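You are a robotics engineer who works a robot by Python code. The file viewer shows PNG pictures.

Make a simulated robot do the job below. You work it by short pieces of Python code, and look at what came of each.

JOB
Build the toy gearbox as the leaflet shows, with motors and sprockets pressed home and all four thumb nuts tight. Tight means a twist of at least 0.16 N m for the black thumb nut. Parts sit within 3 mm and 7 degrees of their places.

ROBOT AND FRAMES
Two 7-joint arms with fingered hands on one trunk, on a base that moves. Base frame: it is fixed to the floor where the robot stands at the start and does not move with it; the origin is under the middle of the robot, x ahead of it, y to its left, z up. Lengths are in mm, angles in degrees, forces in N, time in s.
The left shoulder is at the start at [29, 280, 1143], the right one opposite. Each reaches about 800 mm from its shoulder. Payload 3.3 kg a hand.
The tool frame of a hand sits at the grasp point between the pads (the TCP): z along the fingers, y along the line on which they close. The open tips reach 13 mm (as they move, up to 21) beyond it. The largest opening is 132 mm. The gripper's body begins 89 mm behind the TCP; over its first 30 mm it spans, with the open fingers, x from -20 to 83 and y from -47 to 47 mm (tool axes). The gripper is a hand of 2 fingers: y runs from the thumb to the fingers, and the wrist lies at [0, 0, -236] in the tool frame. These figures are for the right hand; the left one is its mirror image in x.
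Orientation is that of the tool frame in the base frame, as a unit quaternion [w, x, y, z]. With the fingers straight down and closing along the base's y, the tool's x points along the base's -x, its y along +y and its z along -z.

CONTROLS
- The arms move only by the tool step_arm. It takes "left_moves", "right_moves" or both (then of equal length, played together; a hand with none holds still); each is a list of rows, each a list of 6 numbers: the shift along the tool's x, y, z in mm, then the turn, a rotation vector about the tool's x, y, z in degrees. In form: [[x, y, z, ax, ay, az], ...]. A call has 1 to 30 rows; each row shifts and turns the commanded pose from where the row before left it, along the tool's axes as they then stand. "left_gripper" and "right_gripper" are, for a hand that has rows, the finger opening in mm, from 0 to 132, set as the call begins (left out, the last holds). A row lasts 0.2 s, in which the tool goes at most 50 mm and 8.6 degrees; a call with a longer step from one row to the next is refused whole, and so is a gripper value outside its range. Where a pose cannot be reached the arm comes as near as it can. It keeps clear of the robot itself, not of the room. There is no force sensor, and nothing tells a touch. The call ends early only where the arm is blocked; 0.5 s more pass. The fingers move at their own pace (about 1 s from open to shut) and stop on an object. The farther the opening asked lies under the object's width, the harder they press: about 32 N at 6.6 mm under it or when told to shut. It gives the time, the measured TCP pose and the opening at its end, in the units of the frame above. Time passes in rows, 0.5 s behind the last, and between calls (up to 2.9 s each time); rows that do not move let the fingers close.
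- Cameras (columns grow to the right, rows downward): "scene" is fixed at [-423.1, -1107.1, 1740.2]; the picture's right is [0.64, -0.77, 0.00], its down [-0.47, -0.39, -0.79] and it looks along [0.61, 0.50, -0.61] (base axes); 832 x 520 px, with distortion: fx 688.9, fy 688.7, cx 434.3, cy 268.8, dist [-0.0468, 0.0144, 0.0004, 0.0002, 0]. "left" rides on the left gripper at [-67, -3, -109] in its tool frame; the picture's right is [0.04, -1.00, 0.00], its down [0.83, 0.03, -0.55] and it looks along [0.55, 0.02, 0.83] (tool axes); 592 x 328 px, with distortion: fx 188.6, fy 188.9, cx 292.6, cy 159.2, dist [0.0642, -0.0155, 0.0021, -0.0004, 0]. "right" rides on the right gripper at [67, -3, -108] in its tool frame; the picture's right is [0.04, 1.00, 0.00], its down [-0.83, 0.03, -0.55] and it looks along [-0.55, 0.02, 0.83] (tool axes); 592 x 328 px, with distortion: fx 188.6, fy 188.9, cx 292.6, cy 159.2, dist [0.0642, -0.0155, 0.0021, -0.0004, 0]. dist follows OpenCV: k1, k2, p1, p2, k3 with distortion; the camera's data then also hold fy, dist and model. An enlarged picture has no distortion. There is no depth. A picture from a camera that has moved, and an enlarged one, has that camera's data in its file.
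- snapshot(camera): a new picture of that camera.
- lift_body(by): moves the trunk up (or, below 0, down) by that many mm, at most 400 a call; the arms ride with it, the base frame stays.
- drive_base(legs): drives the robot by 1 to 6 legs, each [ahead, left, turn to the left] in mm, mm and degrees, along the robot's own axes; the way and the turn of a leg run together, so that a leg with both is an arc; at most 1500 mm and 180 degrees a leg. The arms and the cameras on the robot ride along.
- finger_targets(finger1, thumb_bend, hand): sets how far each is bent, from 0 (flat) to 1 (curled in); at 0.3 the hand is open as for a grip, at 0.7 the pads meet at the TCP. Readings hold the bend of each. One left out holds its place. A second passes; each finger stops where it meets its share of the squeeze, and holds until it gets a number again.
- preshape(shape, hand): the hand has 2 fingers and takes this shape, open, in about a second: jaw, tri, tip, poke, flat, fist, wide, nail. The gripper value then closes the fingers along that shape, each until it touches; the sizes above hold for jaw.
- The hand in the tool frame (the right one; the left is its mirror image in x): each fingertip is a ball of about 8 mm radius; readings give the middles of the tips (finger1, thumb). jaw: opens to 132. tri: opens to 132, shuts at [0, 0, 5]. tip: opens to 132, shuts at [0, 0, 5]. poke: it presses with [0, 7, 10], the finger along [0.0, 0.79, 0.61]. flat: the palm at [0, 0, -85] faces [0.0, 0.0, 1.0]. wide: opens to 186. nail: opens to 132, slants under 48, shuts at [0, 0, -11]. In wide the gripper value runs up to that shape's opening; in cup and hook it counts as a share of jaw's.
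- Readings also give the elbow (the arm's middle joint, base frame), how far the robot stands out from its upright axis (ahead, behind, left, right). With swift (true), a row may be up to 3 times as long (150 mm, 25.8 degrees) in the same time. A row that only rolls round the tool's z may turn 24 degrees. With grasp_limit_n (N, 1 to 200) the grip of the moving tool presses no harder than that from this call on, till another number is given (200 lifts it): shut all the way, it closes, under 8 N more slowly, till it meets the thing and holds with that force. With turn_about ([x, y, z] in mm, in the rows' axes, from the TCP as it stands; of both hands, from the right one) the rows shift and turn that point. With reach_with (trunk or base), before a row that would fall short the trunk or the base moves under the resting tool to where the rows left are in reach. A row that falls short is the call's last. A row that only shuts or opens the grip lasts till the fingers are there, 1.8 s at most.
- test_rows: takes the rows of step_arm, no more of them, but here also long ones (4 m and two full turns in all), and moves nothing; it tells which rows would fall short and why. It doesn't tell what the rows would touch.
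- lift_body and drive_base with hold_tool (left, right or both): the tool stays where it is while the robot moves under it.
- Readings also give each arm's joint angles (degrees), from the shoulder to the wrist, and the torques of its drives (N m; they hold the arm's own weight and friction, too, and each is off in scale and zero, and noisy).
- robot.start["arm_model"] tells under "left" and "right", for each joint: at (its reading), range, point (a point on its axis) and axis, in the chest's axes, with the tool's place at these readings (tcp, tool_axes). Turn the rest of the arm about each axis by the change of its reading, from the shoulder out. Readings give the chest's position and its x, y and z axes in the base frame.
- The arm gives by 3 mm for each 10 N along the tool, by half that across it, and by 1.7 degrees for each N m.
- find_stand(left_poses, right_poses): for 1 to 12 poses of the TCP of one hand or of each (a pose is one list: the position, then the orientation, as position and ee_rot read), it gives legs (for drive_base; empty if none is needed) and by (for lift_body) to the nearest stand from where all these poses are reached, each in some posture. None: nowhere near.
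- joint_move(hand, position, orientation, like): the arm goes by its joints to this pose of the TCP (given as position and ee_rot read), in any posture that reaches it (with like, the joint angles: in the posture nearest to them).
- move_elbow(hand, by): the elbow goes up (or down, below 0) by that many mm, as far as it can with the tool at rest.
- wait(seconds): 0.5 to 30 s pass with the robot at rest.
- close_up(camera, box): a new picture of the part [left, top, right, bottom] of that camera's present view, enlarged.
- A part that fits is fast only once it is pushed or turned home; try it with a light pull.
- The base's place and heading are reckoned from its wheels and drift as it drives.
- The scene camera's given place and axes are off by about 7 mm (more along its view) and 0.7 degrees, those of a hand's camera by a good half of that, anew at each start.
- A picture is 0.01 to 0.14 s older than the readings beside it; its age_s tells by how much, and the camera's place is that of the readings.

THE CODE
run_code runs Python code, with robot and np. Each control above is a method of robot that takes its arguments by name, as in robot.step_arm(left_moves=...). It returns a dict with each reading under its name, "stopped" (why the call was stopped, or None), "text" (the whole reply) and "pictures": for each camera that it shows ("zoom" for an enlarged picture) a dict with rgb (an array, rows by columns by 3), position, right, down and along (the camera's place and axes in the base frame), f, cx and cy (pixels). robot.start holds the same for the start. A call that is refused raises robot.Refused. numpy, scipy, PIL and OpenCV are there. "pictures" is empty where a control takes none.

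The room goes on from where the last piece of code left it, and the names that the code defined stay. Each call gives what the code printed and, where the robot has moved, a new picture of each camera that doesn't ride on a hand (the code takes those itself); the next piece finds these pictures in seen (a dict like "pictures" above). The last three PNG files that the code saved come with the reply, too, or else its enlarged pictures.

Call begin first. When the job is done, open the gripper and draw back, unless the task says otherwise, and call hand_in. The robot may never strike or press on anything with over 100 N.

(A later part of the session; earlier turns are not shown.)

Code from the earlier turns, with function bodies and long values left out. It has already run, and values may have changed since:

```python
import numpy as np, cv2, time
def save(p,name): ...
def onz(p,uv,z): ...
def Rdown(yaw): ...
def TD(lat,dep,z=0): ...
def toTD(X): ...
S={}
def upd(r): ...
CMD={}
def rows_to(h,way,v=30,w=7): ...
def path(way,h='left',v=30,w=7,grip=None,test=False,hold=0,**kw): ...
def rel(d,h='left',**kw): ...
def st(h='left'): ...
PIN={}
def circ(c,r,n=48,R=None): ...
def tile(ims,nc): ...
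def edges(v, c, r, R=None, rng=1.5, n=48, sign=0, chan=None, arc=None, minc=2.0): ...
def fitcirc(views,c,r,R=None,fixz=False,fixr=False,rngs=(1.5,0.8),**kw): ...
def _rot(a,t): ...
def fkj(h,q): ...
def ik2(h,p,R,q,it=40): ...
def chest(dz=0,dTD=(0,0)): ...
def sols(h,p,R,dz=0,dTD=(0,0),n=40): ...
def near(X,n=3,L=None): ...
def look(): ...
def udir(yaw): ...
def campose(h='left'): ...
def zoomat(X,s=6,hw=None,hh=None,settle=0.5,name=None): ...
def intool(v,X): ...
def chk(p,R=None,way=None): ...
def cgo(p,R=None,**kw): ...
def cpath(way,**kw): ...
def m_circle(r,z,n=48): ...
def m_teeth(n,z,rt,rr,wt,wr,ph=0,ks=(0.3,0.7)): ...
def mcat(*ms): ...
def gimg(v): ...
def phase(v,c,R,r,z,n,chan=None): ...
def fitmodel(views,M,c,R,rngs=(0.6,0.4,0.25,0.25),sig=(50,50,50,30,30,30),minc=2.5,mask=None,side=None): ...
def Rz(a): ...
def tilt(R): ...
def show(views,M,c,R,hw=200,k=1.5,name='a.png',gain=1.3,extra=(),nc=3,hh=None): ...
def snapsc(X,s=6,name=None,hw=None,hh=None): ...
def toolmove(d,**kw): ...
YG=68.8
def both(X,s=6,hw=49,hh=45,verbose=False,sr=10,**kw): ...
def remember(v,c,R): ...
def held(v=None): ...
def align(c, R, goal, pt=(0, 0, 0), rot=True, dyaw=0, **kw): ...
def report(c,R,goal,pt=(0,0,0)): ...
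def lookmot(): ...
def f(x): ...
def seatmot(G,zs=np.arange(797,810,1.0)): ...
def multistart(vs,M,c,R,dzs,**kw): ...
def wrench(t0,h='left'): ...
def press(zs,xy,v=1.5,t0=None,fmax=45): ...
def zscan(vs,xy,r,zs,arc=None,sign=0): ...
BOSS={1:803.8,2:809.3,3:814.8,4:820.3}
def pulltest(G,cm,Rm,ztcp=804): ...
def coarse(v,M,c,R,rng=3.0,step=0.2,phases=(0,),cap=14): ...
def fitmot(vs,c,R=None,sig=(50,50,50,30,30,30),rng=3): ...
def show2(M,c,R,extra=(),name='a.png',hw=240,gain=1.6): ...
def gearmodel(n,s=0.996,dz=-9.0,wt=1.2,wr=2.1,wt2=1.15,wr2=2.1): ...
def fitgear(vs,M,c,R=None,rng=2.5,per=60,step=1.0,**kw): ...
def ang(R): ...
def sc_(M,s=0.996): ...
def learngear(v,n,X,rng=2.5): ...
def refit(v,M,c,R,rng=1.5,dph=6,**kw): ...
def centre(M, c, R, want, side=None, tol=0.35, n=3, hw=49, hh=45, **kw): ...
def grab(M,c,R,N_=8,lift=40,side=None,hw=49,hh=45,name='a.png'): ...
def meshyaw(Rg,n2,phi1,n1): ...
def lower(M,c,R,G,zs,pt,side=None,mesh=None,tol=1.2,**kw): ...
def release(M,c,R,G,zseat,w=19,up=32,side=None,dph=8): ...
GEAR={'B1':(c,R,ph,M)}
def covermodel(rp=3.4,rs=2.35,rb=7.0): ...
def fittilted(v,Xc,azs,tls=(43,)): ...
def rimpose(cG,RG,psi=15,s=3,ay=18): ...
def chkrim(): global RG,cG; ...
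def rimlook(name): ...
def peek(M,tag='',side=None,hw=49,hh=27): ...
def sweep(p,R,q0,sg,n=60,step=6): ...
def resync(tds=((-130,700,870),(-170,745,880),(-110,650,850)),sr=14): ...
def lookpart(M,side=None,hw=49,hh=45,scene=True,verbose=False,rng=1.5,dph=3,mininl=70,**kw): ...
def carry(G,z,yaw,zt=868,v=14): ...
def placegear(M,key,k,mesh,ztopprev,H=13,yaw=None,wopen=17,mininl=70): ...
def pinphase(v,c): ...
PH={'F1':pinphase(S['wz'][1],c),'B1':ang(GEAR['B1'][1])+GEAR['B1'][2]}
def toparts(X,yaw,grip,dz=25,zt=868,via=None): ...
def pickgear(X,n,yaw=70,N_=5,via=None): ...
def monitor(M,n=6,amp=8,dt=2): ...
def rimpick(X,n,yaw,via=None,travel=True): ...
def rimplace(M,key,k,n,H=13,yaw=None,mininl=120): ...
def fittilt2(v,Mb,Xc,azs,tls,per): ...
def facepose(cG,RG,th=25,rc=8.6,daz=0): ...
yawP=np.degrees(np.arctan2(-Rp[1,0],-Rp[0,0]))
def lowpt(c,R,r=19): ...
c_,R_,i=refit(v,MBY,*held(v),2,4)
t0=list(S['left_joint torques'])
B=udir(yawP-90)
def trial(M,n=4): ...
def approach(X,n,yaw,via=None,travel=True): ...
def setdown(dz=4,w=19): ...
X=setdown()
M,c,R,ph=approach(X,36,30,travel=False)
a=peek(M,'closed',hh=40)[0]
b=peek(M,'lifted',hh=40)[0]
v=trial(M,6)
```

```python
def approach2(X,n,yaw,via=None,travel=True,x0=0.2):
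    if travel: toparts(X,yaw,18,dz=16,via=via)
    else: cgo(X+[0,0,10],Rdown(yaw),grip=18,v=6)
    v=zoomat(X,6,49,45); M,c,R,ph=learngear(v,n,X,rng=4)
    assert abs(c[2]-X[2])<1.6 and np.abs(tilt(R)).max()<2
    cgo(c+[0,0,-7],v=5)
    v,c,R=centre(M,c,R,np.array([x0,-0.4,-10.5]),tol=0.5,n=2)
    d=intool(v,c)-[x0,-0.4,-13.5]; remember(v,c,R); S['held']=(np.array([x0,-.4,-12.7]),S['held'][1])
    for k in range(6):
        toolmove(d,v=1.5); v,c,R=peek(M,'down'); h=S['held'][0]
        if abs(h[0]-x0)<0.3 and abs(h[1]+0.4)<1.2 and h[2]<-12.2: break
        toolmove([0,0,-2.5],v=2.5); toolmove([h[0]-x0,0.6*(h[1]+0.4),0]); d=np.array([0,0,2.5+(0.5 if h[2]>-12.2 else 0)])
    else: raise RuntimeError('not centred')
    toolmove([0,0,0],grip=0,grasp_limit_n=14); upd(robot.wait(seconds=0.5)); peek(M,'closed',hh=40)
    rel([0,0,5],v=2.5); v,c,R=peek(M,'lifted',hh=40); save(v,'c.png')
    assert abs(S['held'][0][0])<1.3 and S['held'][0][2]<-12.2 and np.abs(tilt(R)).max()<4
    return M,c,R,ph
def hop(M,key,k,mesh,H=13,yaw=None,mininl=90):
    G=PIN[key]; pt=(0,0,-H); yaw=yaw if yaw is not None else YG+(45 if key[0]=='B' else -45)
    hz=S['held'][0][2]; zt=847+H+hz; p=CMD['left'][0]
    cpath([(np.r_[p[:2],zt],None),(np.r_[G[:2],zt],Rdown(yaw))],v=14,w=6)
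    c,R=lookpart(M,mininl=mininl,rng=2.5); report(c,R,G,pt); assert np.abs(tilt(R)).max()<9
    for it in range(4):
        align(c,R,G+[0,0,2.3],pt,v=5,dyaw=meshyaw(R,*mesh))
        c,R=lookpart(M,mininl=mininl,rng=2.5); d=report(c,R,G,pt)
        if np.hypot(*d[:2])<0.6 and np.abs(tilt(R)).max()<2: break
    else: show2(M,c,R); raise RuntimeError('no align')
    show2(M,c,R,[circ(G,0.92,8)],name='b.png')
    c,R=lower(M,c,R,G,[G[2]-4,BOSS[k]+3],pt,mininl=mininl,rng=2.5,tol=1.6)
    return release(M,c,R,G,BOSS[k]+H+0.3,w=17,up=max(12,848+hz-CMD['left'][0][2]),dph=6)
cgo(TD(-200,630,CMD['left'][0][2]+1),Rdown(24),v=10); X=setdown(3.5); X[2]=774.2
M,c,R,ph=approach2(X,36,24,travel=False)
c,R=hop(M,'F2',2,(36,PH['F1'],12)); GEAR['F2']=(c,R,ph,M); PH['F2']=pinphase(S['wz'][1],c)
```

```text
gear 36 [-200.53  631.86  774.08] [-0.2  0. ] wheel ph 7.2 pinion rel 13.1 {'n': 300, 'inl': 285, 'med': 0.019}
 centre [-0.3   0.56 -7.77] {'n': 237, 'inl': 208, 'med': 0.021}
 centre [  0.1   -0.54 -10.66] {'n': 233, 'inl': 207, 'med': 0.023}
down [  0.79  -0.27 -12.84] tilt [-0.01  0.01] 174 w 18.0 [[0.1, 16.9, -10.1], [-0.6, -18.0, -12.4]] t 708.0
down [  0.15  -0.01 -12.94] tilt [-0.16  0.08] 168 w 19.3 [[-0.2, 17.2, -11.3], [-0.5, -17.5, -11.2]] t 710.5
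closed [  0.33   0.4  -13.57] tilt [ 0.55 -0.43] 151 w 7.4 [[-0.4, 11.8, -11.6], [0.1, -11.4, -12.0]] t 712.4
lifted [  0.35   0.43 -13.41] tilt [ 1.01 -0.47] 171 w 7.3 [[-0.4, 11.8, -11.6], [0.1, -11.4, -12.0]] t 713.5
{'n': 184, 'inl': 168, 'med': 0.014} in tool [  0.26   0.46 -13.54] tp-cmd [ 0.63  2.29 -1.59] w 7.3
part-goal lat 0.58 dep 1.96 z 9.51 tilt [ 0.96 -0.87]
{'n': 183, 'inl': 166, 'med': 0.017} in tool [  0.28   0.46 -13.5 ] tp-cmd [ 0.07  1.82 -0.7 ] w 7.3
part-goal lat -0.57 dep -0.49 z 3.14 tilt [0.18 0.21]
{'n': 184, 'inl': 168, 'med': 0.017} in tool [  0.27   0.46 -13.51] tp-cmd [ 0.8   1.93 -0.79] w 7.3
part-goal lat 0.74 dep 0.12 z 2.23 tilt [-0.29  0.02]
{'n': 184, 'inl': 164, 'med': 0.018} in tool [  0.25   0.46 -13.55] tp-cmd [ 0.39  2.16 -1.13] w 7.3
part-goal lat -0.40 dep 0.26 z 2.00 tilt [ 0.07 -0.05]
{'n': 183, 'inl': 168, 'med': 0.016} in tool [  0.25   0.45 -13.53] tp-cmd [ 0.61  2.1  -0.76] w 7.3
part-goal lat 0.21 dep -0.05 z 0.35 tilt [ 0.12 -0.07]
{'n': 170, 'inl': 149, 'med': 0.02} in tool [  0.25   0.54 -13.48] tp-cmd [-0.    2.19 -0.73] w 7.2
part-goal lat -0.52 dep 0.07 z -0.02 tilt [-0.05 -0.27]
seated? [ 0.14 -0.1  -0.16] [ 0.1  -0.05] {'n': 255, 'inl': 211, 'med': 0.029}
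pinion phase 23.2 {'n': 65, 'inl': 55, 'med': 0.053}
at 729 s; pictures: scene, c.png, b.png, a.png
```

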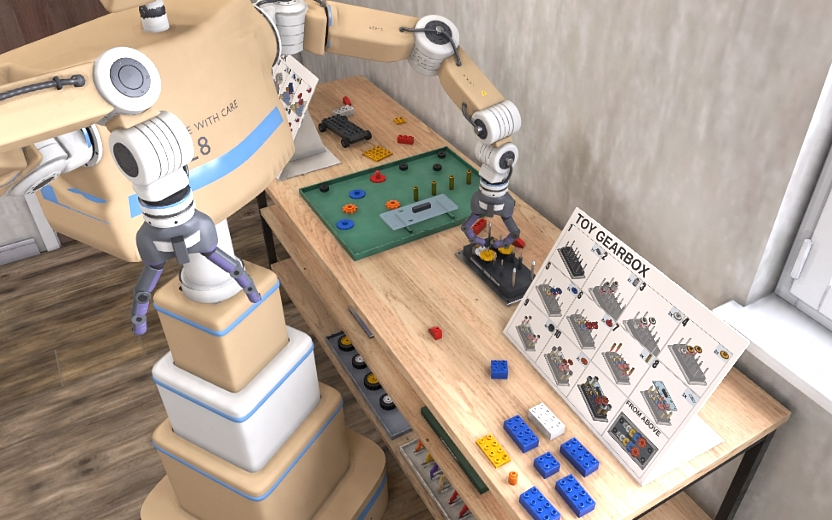

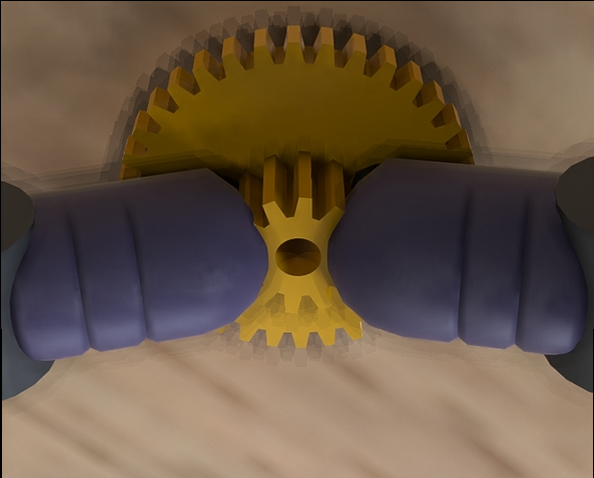

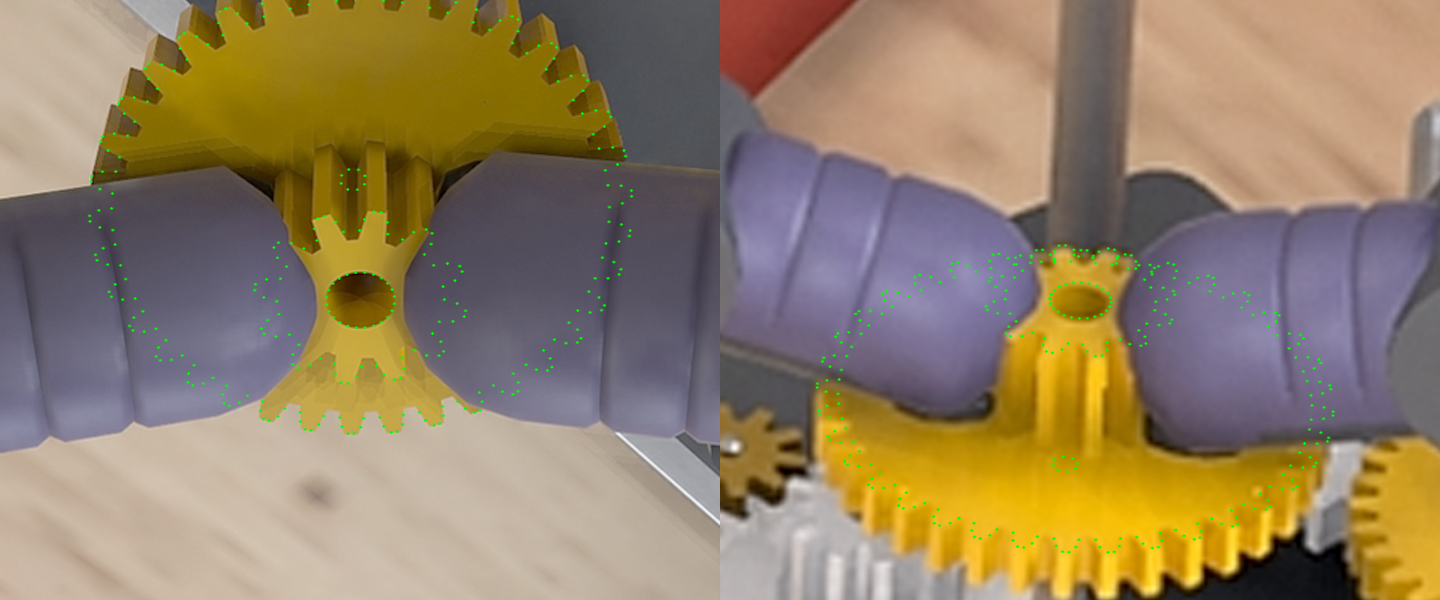

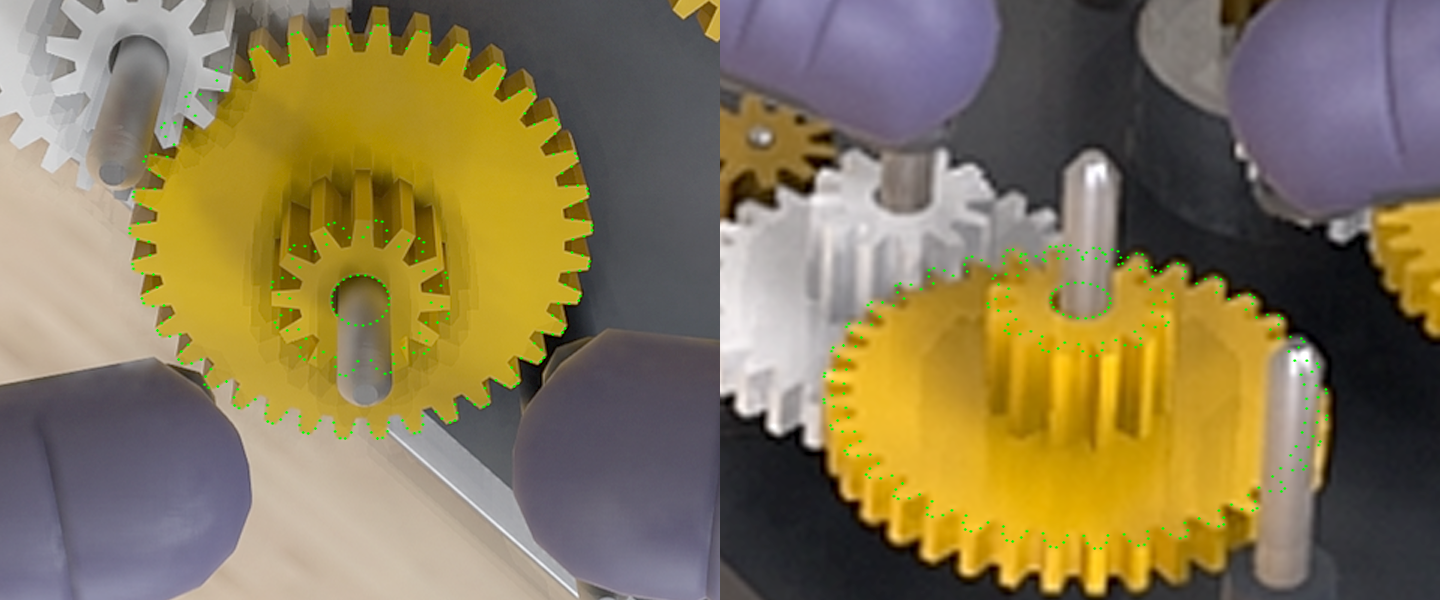

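```python
cgo(CMD['left'][0]+[0,0,25]); resync(tds=((-150,720,870),(-110,650,850)))
def lowcarry(M,yaw,zb=786,dest=(-215,635),H=13):
    hz=S['held'][0][2]; a=S['held'][0].copy(); p=CMD['left'][0]; z=zb+H+hz
    cpath([(np.r_[p[:2],z],None),(TD(-40,625,z),Rdown(YG)),(TD(*dest,z-12),Rdown(yaw))],v=17,w=6)
    v,c,R=peek(M,'carried',hh=40); save(v,'c.png'); return abs(S['held'][0][0])<1.2 and S['held'][0][2]<-12.3 and np.abs(tilt(R)).max()<4 and S['left_grip_width']>4
M,c,R,ph=approach2(TD(252.2,615.3,778.3),42,70,via=(40,680))
ok=lowcarry(M,YG+45); print('ok',ok)
if ok:
    c,R=hop(M,'B3',3,(42,PH['B2'],12)); GEAR['B3']=(c,R,ph,M); PH['B3']=pinphase(S['wz'][1],c)
```

```text
loc n=385 [ 0.29  0.2   0.33 -0.06  0.04 -0.02] med 0.11 tp-cmd [ 2.94 -0.64 -1.43]
loc n=316 [ 1.8  -0.57 -0.05 -0.02  0.02  0.12] med 0.10 tp-cmd [ 2.59 -0.81  0.07]
resync [ 0.25  2.84 -0.68] [-0.    0.02  0.08]
gear 42 [251.93 616.16 777.96] [ 0.02 -0.05] wheel ph 5.7 pinion rel 22.5 {'n': 332, 'inl': 319, 'med': 0.011}
 centre [-0.85 -0.95 -7.88] {'n': 260, 'inl': 249, 'med': 0.012}
 centre [  0.37  -0.07 -10.55] {'n': 255, 'inl': 246, 'med': 0.012}
down [  0.26  -0.42 -13.  ] tilt [-0.07  0.12] 183 w 18.0 [[0.6, 16.3, -10.4], [0.2, -18.0, -11.0]] t 741.9
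closed [  0.23  -0.3  -13.68] tilt [ 0.36 -1.15] 182 w 7.1 [[0.3, 11.5, -12.2], [0.0, -10.8, -11.9]] t 744.0
lifted [  0.21  -0.28 -13.66] tilt [ 0.57 -1.3 ] 179 w 7.1 [[0.3, 11.5, -12.2], [0.0, -10.8, -11.9]] t 745.1
Traceback (most recent call last):
  File "code108", line 8, in <module>
    ok=lowcarry(M,YG+45); print('ok',ok)
  File "code108", line 5, in lowcarry
    cpath([(np.r_[p[:2],z],None),(TD(-40,625,z),Rdown(YG)),(TD(*dest,z-12),Rdown(yaw))],v=17,w=6)
    ~~~~~^^^^^^^^^^^^^^^^^^^^^^^^^^^^^^^^^^^^^^^^^^^^^^^^^^^^^^^^^^^^^^^^^^^^^^^^^^^^^^^^^^^^^^^^
RuntimeError: left hand would fall short: row 3, 4, 5 (row 3: joint 2, 3, 5 at its end (1 is at the shoulder); short by 139.0 mm and 0.0 degrees; another posture of the arm reaches the last pose; with reach_with the robot looks for a place from which the rows are in reach)
left fingertips at the last pose, as now bent (base frame): [[513.0, -422.0, 785.0], [534.0, -413.0, 785.0]]
at 745 s; pictures: scene, c.png
```

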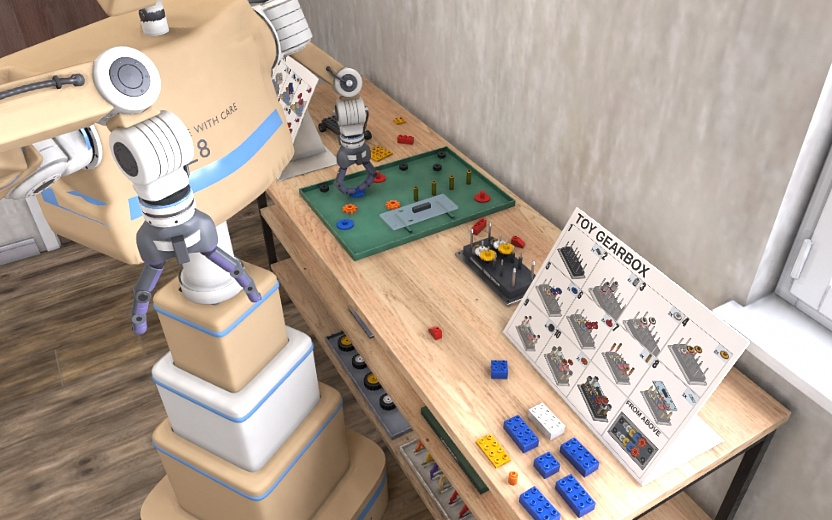

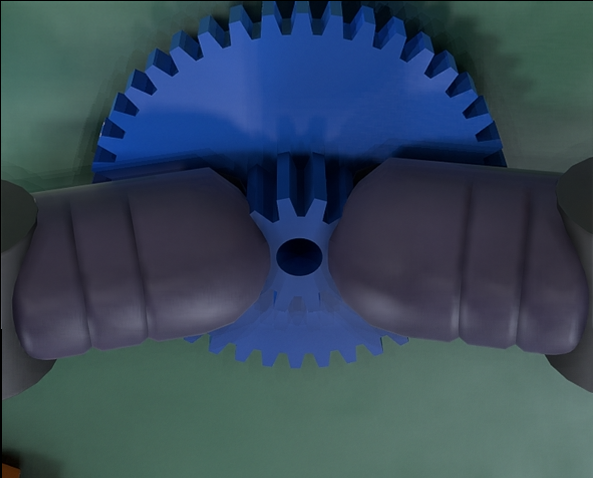

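```python
st(); print(toTD(S['left_elbow']))
def tpath(way,v=45,w=8):
    rows=rows_to('left',way,v,w); assert len(rows)<=30
    return robot.test_rows(left_moves=[r[0] for r in rows])['text'].split('\n')[0]
p=CMD['left'][0]; z=786
for nm,way in (('direct',[(np.r_[p[:2],z],None),(TD(-40,625,z),Rdown(YG)),(TD(-215,635,z-12),Rdown(114))]),
  ('higher',[(np.r_[p[:2],812],None),(TD(150,680,812),Rdown(YG)),(TD(-40,680,812),Rdown(YG)),(TD(-215,635,800),Rdown(114))]),
  ('high',[(np.r_[p[:2],860],None),(TD(100,720,860),Rdown(YG)),(TD(-215,740,860),Rdown(114))])):
    print(nm,tpath(way))
for q,el,m,e in sweep(*CMD['left'],S['left_joint angles'],-1,n=30)[::4]+sweep(*CMD['left'],S['left_joint angles'],1,n=30)[::4]: print('  ',q.round(),el.round(),round(m),round(e,1))
```

```text
left p [663.4  31.1 768.8] TD [253.98 613.65 768.8 ] yaw 70.0 err [-2.18  2.03 -1.6   0.07 -0.09  0.05] w 7.1 q [112.5, 140.2, -146.8, 93.5, -48.6, -19.2, -75.8] chz 1309.0 t 745.1
[ 329.01  478.12 1205.1 ]
direct left hand would fall short: row 5, 6, 7, 8, 9, 10, 11, 12, 13, 14 (row 5: joint 2, 3, 5 at its end (1 is at the shoulder); short by 12.0 mm and 0.0 degrees; another posture of the arm reaches the last pose; with reach_with the robot looks for a place from which the rows are in reach)
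higher left hand would fall short: row 6, 7, 8, 9, 10, 11, 12, 13, 14, 15 (row 6: joint 3, 5 at its end (1 is at the shoulder); short by 30.0 mm and 0.0 degrees; another posture of the arm reaches the last pose; with reach_with the robot looks for a place from which the rows are in reach)
high every row is in reach
   [ 113.  140. -147.   93.  -49.  -19.  -75.] [ 330.  482. 1205.] 0 0.0
   [ 121.  149. -136.   91.  -61.  -27.  -85.] [ 320.  448. 1167.] -2 0.0
   [ 131.  157. -125.   89.  -72.  -36.  -93.] [ 297.  425. 1128.] -10 0.0
   [ 140.  163. -112.   86.  -82.  -47. -101.] [ 265.  414. 1094.] -16 0.0
   [ 150.  167.  -99.   83.  -91.  -59. -109.] [ 230.  415. 1066.] -20 0.3
   [ 157.  167.  -91.   81.  -96.  -66. -113.] [ 210.  427. 1055.] -20 13.2
   [ 166.  167.  -77.   78. -104.  -79. -119.] [ 176.  446. 1041.] -20 14.1
   [ 166.  167.  -77.   78. -104.  -79. -119.] [ 176.  446. 1041.] -20 14.1
   [ 113.  140. -147.   93.  -49.  -19.  -75.] [ 330.  482. 1205.] 0 0.0
   [ 105.  129. -157.   95.  -36.  -14.  -66.] [ 325.  523. 1238.] -10 0.0
   [  98.  118. -166.   96.  -22.  -10.  -56.] [ 307.  565. 1263.] -19 0.0
   [  98.  117. -167.   96.  -20.  -10.  -55.] [ 304.  570. 1265.] -20 0.0
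   [  98.  117. -167.   96.  -20.  -10.  -55.] [ 304.  570. 1265.] -20 0.0
   [  98.  117. -167.   96.  -20.  -10.  -55.] [ 304.  570. 1265.] -20 0.0
   [  98.  117. -167.   96.  -20.  -10.  -55.] [ 304.  570. 1265.] -20 0.0
   [  98.  117. -167.   96.  -20.  -10.  -55.] [ 304.  570. 1265.] -20 0.0
at 745 s; pictures: scene
```

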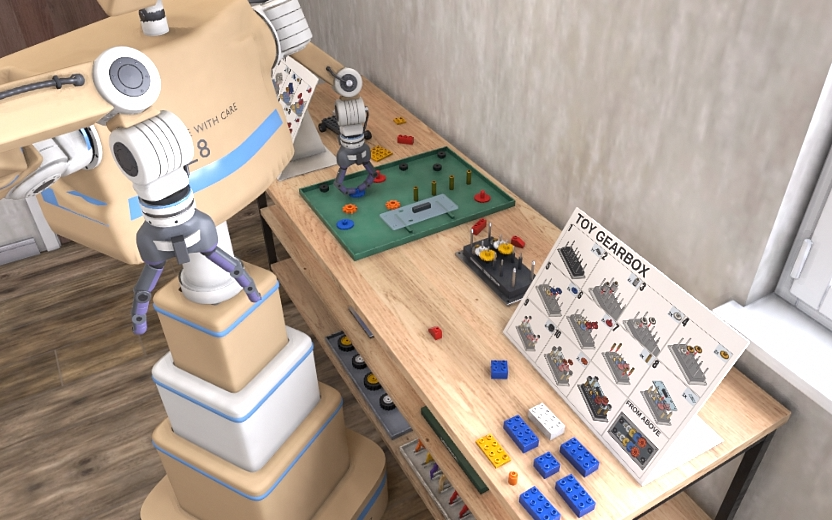

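```python
X=setdown(3.7); X[2]=778.2
p=CMD['left'][0]
way=[(np.r_[p[:2],870],None),(TD(100,720,870),Rdown(YG)),(TD(-100,730,880),Rdown(YG))]; print(tpath(way)); path(way); st()
def lowelbow(j1=55):
    for k in range(3):
        if S['left_joint angles'][0]<j1: break
        upd(robot.move_elbow(hand='left',by=-45))
    st()
lowelbow()
way=[(TD(60,720,865),Rdown(YG)),(np.r_[X[:2],850],Rdown(70)),(X+[0,0,16],None)]; print(tpath(way)); path(way,grip=18); st()
print(tpath([(np.r_[X[:2],786],None),(TD(-40,625,786),Rdown(YG)),(TD(-215,635,774),Rdown(114))]))
```

```text
every row is in reach
left p [ 652.6 -340.6  878.6] TD [-99.4  729.39 878.6 ] yaw 69.2 err [-0.37  0.77 -1.4   0.32 -0.06  0.42] w 18.7 q [91.7, 64.9, -123.8, 93.3, -57.7, -1.2, -3.4] chz 1307.8 t 752.2
left p [ 651.8 -340.2  879. ] TD [-99.3 728.5 879. ] yaw 69.1 err [-1.17  1.17 -1.    0.32 -0.06  0.26] w 18.7 q [48.2, 65.3, -58.6, 87.8, -81.4, -16.0, -14.9] chz 1307.0 t 754.5
every row is in reach
left p [663.5  30.4 793.4] TD [253.36 613.98 793.4 ] yaw 70.3 err [-2.27  1.63 -0.8  -0.07  0.09  0.3 ] w 18.7 q [7.0, 91.5, -111.1, 100.8, 14.7, -8.9, -33.2] chz 1313.5 t 758.1
every row is in reach
at 758 s; pictures: scene
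```

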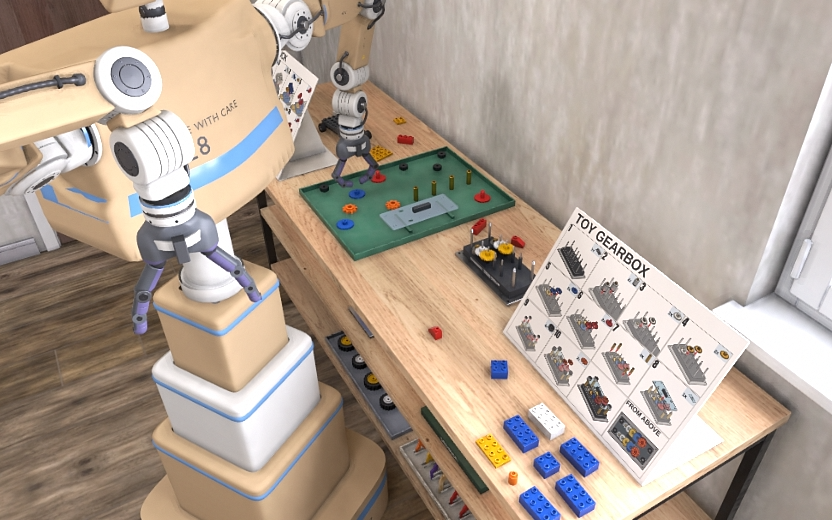

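```python
def chk(p,R=None,way=None):
    way=way or [(p,R)]
    for v_,w_ in ((45,8),(90,20),(200,40)):
        rows=rows_to('left',way,v_,w_)
        if len(rows)<=30: break
    t=robot.test_rows(left_moves=[r[0] for r in rows])['text']
    if not t.startswith('every'): raise RuntimeError(t)
M,c,R,ph=approach2(X,42,70,travel=False)
ok=lowcarry(M,YG+45); print('ok',ok); st()
if ok:
    c,R=hop(M,'B3',3,(42,PH['B2'],12)); GEAR['B3']=(c,R,ph,M); PH['B3']=pinphase(S['wz'][1],c)
```

```text
gear 42 [251.59 614.97 777.73] [-0.  0.] wheel ph 1.5 pinion rel 22.5 {'n': 297, 'inl': 289, 'med': 0.012}
 centre [-1.23 -2.3  -8.96] {'n': 260, 'inl': 254, 'med': 0.009}
 centre [ -0.09  -1.41 -10.59] {'n': 257, 'inl': 249, 'med': 0.012}
down [ -0.08  -0.8  -13.03] tilt [-0.08  0.09] 185 w 19.2 [[-0.1, 16.4, -11.2], [-0.2, -18.8, -11.4]] t 763.6
closed [ -0.08  -0.09 -13.48] tilt [-0.09 -0.62] 202 w 6.9 [[-0.2, 11.3, -10.7], [0.0, -10.8, -12.0]] t 765.3
lifted [ -0.9   -0.23 -11.55] tilt [ 0.18 -3.5 ] 81 w 5.5 [[-0.2, 9.7, -11.5], [0.0, -10.8, -12.0]] t 766.5
Traceback (most recent call last):
  File "code111", line 9, in <module>
    M,c,R,ph=approach2(X,42,70,travel=False)
             ~~~~~~~~~^^^^^^^^^^^^^^^^^^^^^^
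  File "code107", line 17, in approach2
    assert abs(S['held'][0][0])<1.3 and S['held'][0][2]<-12.2 and np.abs(tilt(R)).max()<4
           ^^^^^^^^^^^^^^^^^^^^^^^^^^^^^^^^^^^^^^^^^^^^^^^^^^^^^^^^^^^^^^^^^^^^^^^^^^^^^^
AssertionError
at 767 s; pictures: scene, c.png
```

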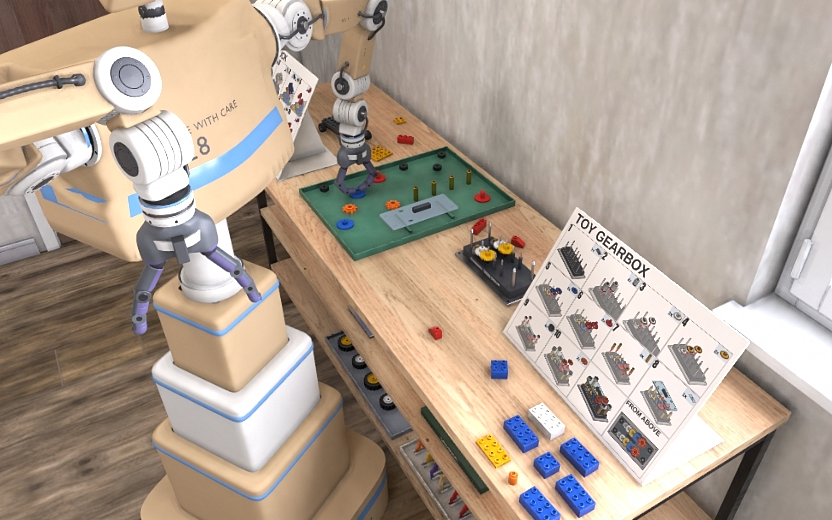

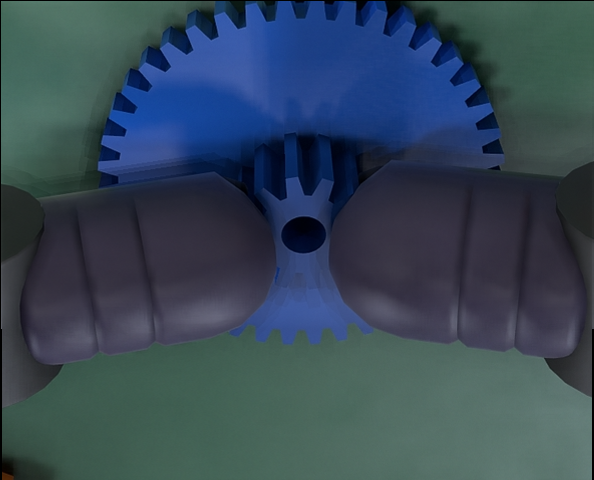

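```python
def goodgrip(X,n,yaw,tries=5):
    for t in range(tries):
        try:
            M,c,R,ph=approach2(X,n,yaw+[0,9,-9,16,-16][t],travel=False,x0=0.3)
            a=S['held'][0].copy(); p,R0=CMD['left']; path([(p+TD(6,0),Rz(6)@R0),(p,R0)],v=6); upd(robot.wait(seconds=1)); v,c,R=peek(M,'tested',hh=40)
            assert np.abs(S['held'][0]-a).max()<0.2 and -0.4<S['held'][0][0]<1.0 and np.abs(tilt(R)).max()<2.5
            return M,c,R,ph
        except AssertionError:
            print('-- regrip'); z=X[2]; X=setdown(3.7); X[2]=z
    raise RuntimeError('no good grip')
X=setdown(3.7); X[2]=778.2
M,c,R,ph=goodgrip(X,42,79)
ok=lowcarry(M,YG+45); print('ok',ok); st()
if ok:
    c,R=hop(M,'B3',3,(42,PH['B2'],12)); GEAR['B3']=(c,R,ph,M); PH['B3']=pinphase(S['wz'][1],c)
```

```text
gear 42 [253.03 615.84 778.8 ] [0.04 0.  ] wheel ph 4.4 pinion rel 14.0 {'n': 293, 'inl': 289, 'med': 0.011}
 centre [ 0.49 -2.98 -7.77] {'n': 262, 'inl': 256, 'med': 0.011}
 centre [ -0.75  -0.72 -10.62] {'n': 263, 'inl': 256, 'med': 0.011}
down [  0.42  -0.38 -12.94] tilt [0.01 0.02] 192 w 18.4 [[0.0, 16.9, -10.3], [-0.1, -17.2, -11.0]] t 774.5
closed [  0.66  -1.12 -13.88] tilt [-0.19 -0.99] 210 w 7.2 [[-0.2, 10.0, -12.8], [0.3, -12.1, -12.5]] t 776.8
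lifted [  0.7   -1.01 -13.74] tilt [-0.39 -1.61] 208 w 6.6 [[-0.2, 10.0, -12.8], [0.3, -12.1, -12.5]] t 777.9
tested [  0.67  -1.05 -13.77] tilt [-0.01 -1.58] 206 w 6.6 [[-0.2, 10.0, -12.8], [0.3, -12.1, -12.5]] t 780.2
carried [  0.67  -1.24 -13.77] tilt [-0.35 -1.89] 205 w 6.5 [[-0.2, 10.0, -12.8], [0.3, -12.1, -12.5]] t 788.1
ok True
left p [ 522.6 -417.1  771.9] TD [-215.42  632.99  771.9 ] yaw 113.7 err [-2.03  0.29 -1.33 -0.32 -0.07 -0.13] w 6.5 q [51.8, 37.3, -78.0, 67.3, -65.3, -22.3, 35.0] chz 1311.8 t 788.1
{'n': 224, 'inl': 203, 'med': 0.013} in tool [  0.61  -1.64 -13.46] tp-cmd [-1.19 -0.18 -1.17] w 6.3
part-goal lat -0.63 dep 1.55 z 9.63 tilt [ 0.71 -0.59]
{'n': 222, 'inl': 206, 'med': 0.016} in tool [  0.61  -1.51 -13.42] tp-cmd [-1.29  0.12 -1.29] w 6.3
part-goal lat -0.09 dep 0.26 z 2.14 tilt [-0.63 -0.14]
{'n': 218, 'inl': 202, 'med': 0.014} in tool [  0.6   -1.48 -13.46] tp-cmd [-1.55  0.55 -1.8 ] w 6.3
part-goal lat -0.02 dep 0.17 z -0.46 tilt [-1.7   0.84]
{'n': 218, 'inl': 201, 'med': 0.018} in tool [  0.58  -1.39 -13.44] tp-cmd [-1.03  0.19 -1.28] w 6.2
part-goal lat 0.27 dep -0.18 z 0.50 tilt [-0.9  -0.31]
seated? [ 0.27 -0.01 -0.02] [-0.04  0.14] {'n': 269, 'inl': 245, 'med': 0.019}
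pinion phase 1.0 {'n': 68, 'inl': 65, 'med': 0.042}
at 802 s; pictures: scene, c.png, b.png, a.png
```

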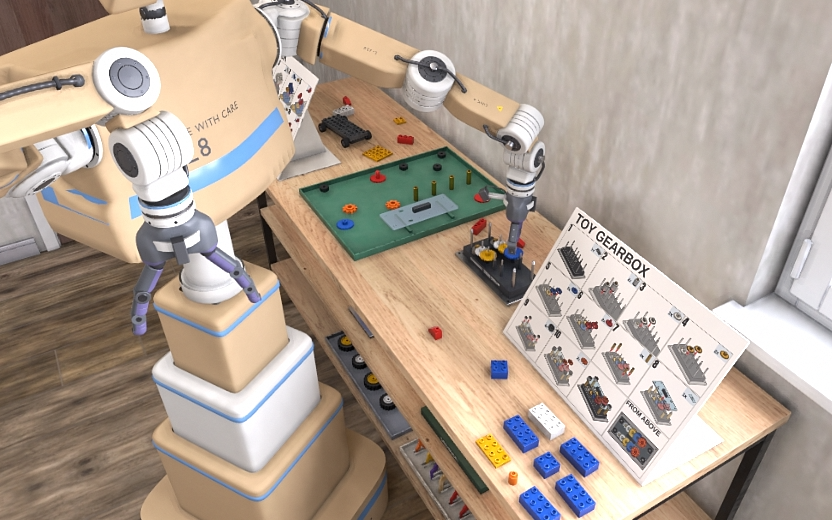

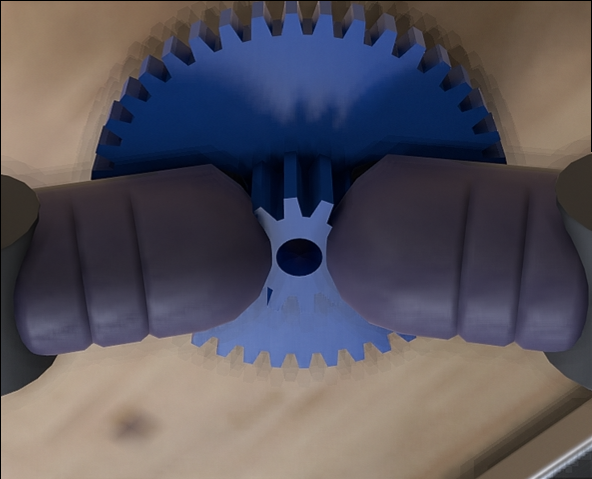

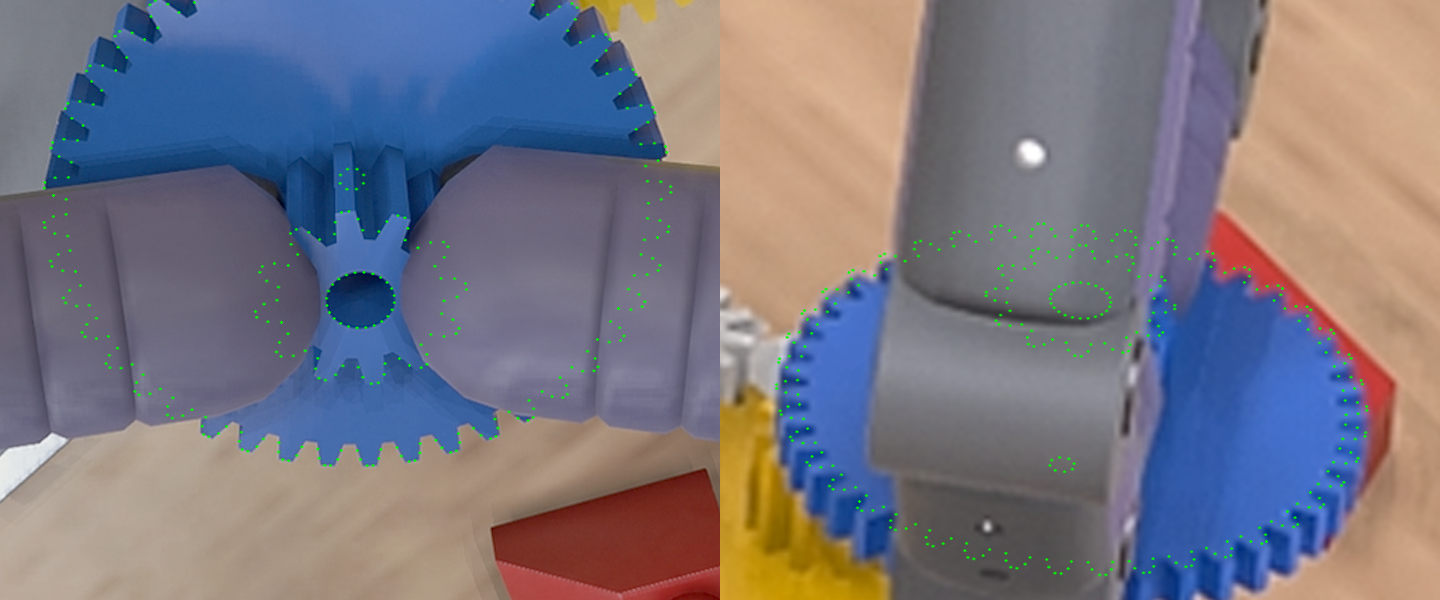

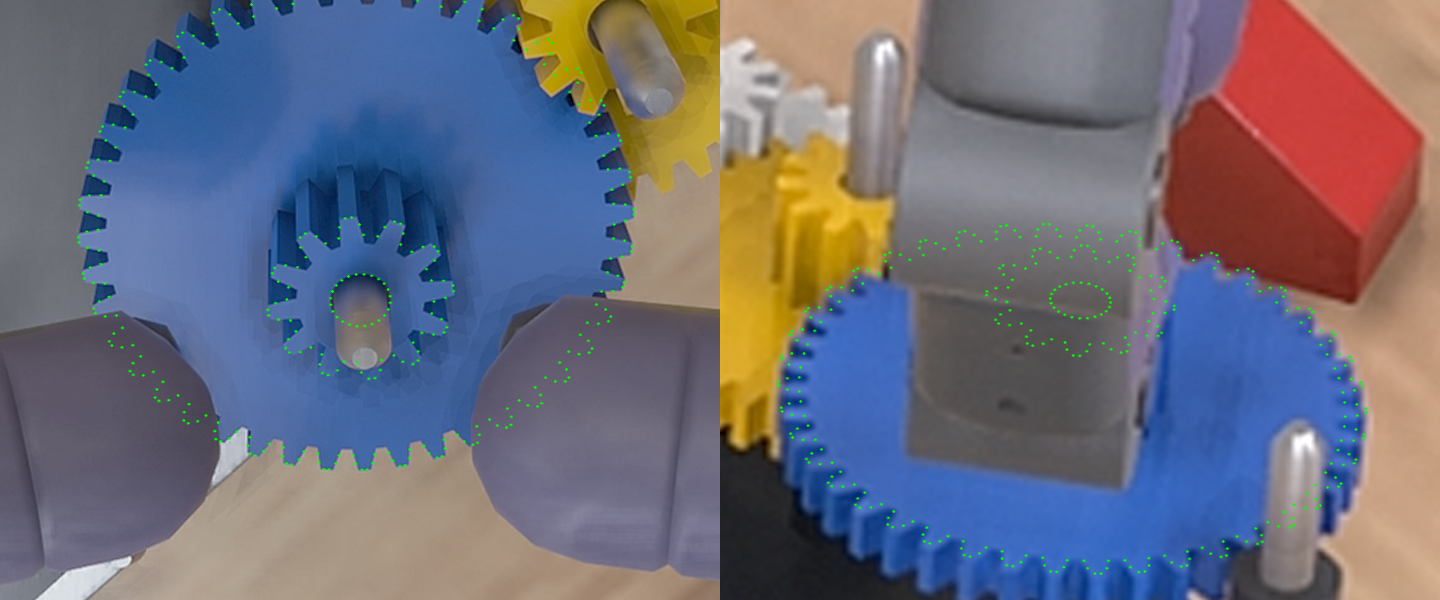

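```python
import inspect
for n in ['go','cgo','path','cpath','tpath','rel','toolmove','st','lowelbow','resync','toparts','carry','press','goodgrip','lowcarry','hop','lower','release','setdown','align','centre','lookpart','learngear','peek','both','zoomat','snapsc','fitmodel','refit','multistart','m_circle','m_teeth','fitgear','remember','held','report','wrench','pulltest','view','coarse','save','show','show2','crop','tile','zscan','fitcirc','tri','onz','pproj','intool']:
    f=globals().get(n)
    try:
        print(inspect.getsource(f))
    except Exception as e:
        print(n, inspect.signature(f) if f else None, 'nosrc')
print(st())
```

```text
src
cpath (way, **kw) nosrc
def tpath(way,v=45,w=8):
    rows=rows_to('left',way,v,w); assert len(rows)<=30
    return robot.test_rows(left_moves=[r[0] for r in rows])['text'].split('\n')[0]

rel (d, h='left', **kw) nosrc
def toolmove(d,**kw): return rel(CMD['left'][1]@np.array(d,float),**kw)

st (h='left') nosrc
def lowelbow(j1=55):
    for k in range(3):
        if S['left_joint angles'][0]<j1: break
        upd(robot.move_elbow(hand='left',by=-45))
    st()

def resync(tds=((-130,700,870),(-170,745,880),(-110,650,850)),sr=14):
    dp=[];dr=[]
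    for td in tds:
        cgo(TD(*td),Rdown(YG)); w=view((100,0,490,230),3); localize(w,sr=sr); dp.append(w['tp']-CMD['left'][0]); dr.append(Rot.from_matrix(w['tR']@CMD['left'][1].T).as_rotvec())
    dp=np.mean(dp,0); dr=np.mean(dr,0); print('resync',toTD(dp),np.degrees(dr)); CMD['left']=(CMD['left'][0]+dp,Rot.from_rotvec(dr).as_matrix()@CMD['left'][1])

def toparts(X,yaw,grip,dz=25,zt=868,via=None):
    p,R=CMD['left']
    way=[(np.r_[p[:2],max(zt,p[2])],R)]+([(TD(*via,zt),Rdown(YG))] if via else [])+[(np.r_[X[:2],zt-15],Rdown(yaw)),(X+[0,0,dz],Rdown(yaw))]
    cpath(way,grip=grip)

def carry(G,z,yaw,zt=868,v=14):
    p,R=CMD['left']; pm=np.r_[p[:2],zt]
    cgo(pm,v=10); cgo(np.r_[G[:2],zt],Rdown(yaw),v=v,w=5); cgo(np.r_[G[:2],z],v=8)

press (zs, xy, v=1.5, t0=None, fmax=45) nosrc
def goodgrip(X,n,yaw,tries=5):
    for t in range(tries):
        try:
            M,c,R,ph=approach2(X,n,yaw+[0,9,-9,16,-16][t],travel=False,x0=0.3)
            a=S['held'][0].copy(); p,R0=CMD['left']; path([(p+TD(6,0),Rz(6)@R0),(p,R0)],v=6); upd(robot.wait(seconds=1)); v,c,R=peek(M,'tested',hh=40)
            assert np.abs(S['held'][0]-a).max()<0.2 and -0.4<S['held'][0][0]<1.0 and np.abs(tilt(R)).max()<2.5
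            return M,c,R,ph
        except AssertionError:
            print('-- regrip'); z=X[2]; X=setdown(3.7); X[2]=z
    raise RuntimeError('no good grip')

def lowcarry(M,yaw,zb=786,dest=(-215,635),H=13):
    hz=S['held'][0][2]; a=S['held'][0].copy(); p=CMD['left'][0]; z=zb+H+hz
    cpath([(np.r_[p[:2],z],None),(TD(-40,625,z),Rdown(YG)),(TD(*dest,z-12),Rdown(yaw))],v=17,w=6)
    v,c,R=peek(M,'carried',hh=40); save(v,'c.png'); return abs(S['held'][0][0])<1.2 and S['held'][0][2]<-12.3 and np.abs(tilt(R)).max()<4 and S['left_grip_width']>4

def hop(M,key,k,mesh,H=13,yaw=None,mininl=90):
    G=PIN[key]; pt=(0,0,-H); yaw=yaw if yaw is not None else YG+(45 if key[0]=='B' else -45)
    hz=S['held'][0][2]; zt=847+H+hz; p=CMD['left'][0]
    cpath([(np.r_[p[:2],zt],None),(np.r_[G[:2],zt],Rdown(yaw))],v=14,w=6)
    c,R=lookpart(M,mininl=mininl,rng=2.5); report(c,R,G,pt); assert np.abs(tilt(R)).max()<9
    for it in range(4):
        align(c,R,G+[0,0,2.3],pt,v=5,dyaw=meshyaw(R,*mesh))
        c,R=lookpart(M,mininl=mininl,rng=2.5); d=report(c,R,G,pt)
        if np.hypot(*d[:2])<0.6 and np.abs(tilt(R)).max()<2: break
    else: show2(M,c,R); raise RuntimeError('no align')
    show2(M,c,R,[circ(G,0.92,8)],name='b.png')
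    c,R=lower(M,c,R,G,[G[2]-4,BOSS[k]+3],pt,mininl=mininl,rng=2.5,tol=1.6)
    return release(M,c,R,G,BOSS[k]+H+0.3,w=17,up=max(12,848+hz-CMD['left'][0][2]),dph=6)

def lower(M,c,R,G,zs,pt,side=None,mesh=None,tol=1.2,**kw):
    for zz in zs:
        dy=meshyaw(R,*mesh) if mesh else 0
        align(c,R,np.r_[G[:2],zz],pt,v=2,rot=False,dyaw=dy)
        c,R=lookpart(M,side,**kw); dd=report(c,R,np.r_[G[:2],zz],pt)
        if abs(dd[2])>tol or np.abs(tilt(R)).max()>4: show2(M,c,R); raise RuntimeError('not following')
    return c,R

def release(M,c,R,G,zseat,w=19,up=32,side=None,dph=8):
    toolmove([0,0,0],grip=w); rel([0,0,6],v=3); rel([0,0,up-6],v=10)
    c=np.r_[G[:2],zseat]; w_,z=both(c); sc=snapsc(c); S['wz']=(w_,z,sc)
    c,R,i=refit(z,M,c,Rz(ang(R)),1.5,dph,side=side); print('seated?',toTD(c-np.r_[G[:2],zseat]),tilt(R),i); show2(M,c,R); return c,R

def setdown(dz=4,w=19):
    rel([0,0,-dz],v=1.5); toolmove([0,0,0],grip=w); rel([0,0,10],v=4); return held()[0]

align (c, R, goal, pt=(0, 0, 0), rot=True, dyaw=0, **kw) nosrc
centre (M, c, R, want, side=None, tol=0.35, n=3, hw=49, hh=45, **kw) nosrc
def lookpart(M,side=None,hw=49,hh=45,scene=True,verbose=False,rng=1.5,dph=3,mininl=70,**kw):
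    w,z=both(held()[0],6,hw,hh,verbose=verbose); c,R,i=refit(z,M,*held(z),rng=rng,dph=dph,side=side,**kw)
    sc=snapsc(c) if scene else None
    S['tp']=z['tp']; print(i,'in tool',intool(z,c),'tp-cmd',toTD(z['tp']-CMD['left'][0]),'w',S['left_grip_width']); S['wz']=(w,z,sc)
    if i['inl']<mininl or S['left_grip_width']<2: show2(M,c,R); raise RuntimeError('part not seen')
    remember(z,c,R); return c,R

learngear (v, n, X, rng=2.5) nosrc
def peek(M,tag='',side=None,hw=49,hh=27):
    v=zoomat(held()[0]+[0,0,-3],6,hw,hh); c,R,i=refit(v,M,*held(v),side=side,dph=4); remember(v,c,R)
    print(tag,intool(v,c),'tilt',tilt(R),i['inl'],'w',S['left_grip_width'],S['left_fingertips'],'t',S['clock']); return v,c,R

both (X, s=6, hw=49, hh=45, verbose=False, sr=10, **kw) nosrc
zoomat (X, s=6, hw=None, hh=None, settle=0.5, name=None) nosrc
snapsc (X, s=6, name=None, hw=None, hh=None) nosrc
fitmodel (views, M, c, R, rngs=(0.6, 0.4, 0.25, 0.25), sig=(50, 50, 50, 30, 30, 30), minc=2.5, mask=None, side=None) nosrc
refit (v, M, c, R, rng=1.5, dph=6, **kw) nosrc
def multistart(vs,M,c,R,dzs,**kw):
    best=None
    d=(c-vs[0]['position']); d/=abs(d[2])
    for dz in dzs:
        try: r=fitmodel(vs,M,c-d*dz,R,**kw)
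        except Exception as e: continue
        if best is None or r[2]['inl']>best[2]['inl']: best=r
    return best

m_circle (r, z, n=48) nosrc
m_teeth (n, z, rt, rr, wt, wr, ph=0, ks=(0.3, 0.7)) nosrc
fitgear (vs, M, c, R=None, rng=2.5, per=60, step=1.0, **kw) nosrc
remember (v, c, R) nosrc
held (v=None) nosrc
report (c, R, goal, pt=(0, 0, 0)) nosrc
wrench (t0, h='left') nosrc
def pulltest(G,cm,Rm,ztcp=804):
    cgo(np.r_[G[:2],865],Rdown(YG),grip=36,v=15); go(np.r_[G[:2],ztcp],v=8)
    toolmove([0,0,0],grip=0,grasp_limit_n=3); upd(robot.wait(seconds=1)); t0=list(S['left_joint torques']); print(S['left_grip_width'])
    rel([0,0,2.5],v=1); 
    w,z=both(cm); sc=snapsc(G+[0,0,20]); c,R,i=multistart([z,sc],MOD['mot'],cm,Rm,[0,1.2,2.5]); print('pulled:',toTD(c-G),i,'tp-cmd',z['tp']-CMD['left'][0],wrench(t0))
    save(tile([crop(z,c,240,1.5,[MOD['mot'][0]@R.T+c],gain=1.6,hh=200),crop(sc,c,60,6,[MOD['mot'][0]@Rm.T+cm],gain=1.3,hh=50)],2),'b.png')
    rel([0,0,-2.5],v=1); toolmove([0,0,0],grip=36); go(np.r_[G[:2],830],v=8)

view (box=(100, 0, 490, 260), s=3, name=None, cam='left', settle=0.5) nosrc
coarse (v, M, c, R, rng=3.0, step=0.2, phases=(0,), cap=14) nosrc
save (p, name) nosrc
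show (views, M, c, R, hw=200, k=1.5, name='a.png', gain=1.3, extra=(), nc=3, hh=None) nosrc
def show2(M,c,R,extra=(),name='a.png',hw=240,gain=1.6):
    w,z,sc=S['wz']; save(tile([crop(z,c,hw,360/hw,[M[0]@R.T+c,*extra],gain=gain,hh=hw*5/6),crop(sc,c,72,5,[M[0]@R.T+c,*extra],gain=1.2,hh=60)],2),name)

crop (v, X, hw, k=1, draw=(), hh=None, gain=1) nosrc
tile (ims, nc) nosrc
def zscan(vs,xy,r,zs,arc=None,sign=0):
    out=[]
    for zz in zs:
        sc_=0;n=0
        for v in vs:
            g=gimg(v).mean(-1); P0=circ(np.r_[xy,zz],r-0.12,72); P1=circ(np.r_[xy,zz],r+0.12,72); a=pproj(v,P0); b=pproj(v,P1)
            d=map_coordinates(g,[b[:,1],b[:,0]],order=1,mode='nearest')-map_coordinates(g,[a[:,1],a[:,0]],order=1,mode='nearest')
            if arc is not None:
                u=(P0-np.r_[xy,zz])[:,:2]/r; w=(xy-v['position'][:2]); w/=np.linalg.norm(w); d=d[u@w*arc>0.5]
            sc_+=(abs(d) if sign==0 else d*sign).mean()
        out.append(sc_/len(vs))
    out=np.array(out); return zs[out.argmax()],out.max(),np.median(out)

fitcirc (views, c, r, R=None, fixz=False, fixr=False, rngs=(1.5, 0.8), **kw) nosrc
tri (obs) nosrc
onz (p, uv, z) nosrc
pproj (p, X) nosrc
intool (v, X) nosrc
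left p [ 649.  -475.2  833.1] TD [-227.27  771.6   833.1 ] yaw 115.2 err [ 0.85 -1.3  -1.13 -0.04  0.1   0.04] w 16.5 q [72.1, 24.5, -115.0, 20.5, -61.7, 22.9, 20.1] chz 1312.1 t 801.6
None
at 802 s; pictures: none, as the robot has not moved
```

```python
rel([0,0,35],v=10)
cgo(TD(-100,730,880),Rdown(YG)); lowelbow()
X=TD(139.2,525.8,778.3)
way=[(TD(60,700,870),Rdown(YG-20)),(np.r_[X[:2],853],Rdown(-10)),(X+[0,0,25],Rdown(-10))]
print(tpath(way))
```

```text
left p [ 650.9 -339.4  878.5] TD [-98.85 727.39 878.5 ] yaw 69.0 err [-2.07  1.97 -1.5  -0.    0.    0.17] w 16.5 q [50.6, 66.2, -63.4, 88.9, -78.9, -14.8, -13.9] chz 1309.0 t 806.7
every row is in reach
at 807 s; pictures: scene
```

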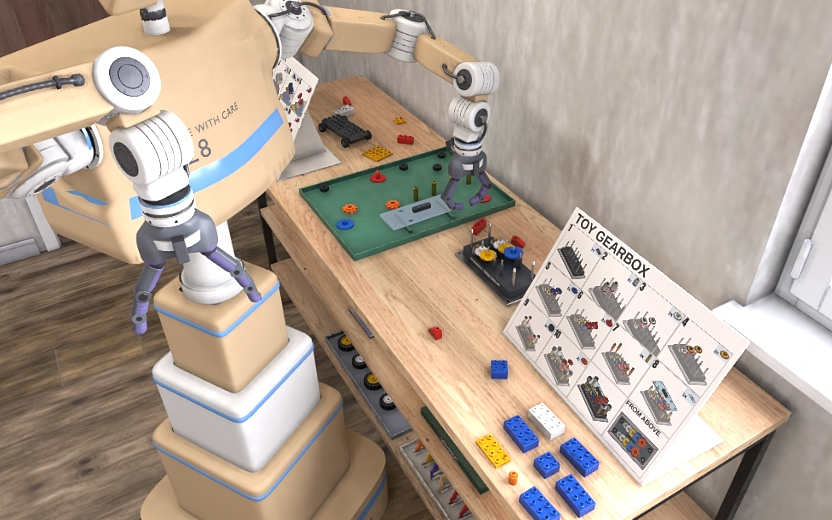

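```python
resync(); lowelbow()
cpath(way,grip=18); st()
v=zoomat(X,6,49,45); save(v,'a.png')
```

```text
loc n=391 [ 0.47  0.61  0.47 -0.1  -0.    0.05] med 0.11 tp-cmd [-0.93 -0.33 -1.08]
loc n=341 [-0.41 -0.2  -0.8   0.02  0.04 -0.13] med 0.11 tp-cmd [-0.98 -0.56 -0.88]
loc n=319 [ 0.9   0.91 -0.32 -0.01 -0.06 -0.02] med 0.12 tp-cmd [-1.41 -1.52 -0.75]
resync [-1.13 -0.77 -0.9 ] [0.09 0.02 0.18]
left p [ 571.1 -325.6  848.6] TD [-112.9   647.63  848.6 ] yaw 69.0 err [-2.1  -1.12 -0.5   0.01  0.04 -0.01] w 16.5 q [54.3, 62.6, -80.1, 102.4, -70.8, -20.3, 3.4] chz 1312.7 t 811.9
left p [542.5 -47.2 802.5] TD [139.36 526.42 802.5 ] yaw -10.0 err [ 0.63 -0.06 -0.8  -0.    0.    0.02] w 17.3 q [23.2, 86.8, -115.6, 125.9, 3.6, -38.9, -111.3] chz 1309.3 t 815.8
at 816 s; pictures: scene, a.png
```

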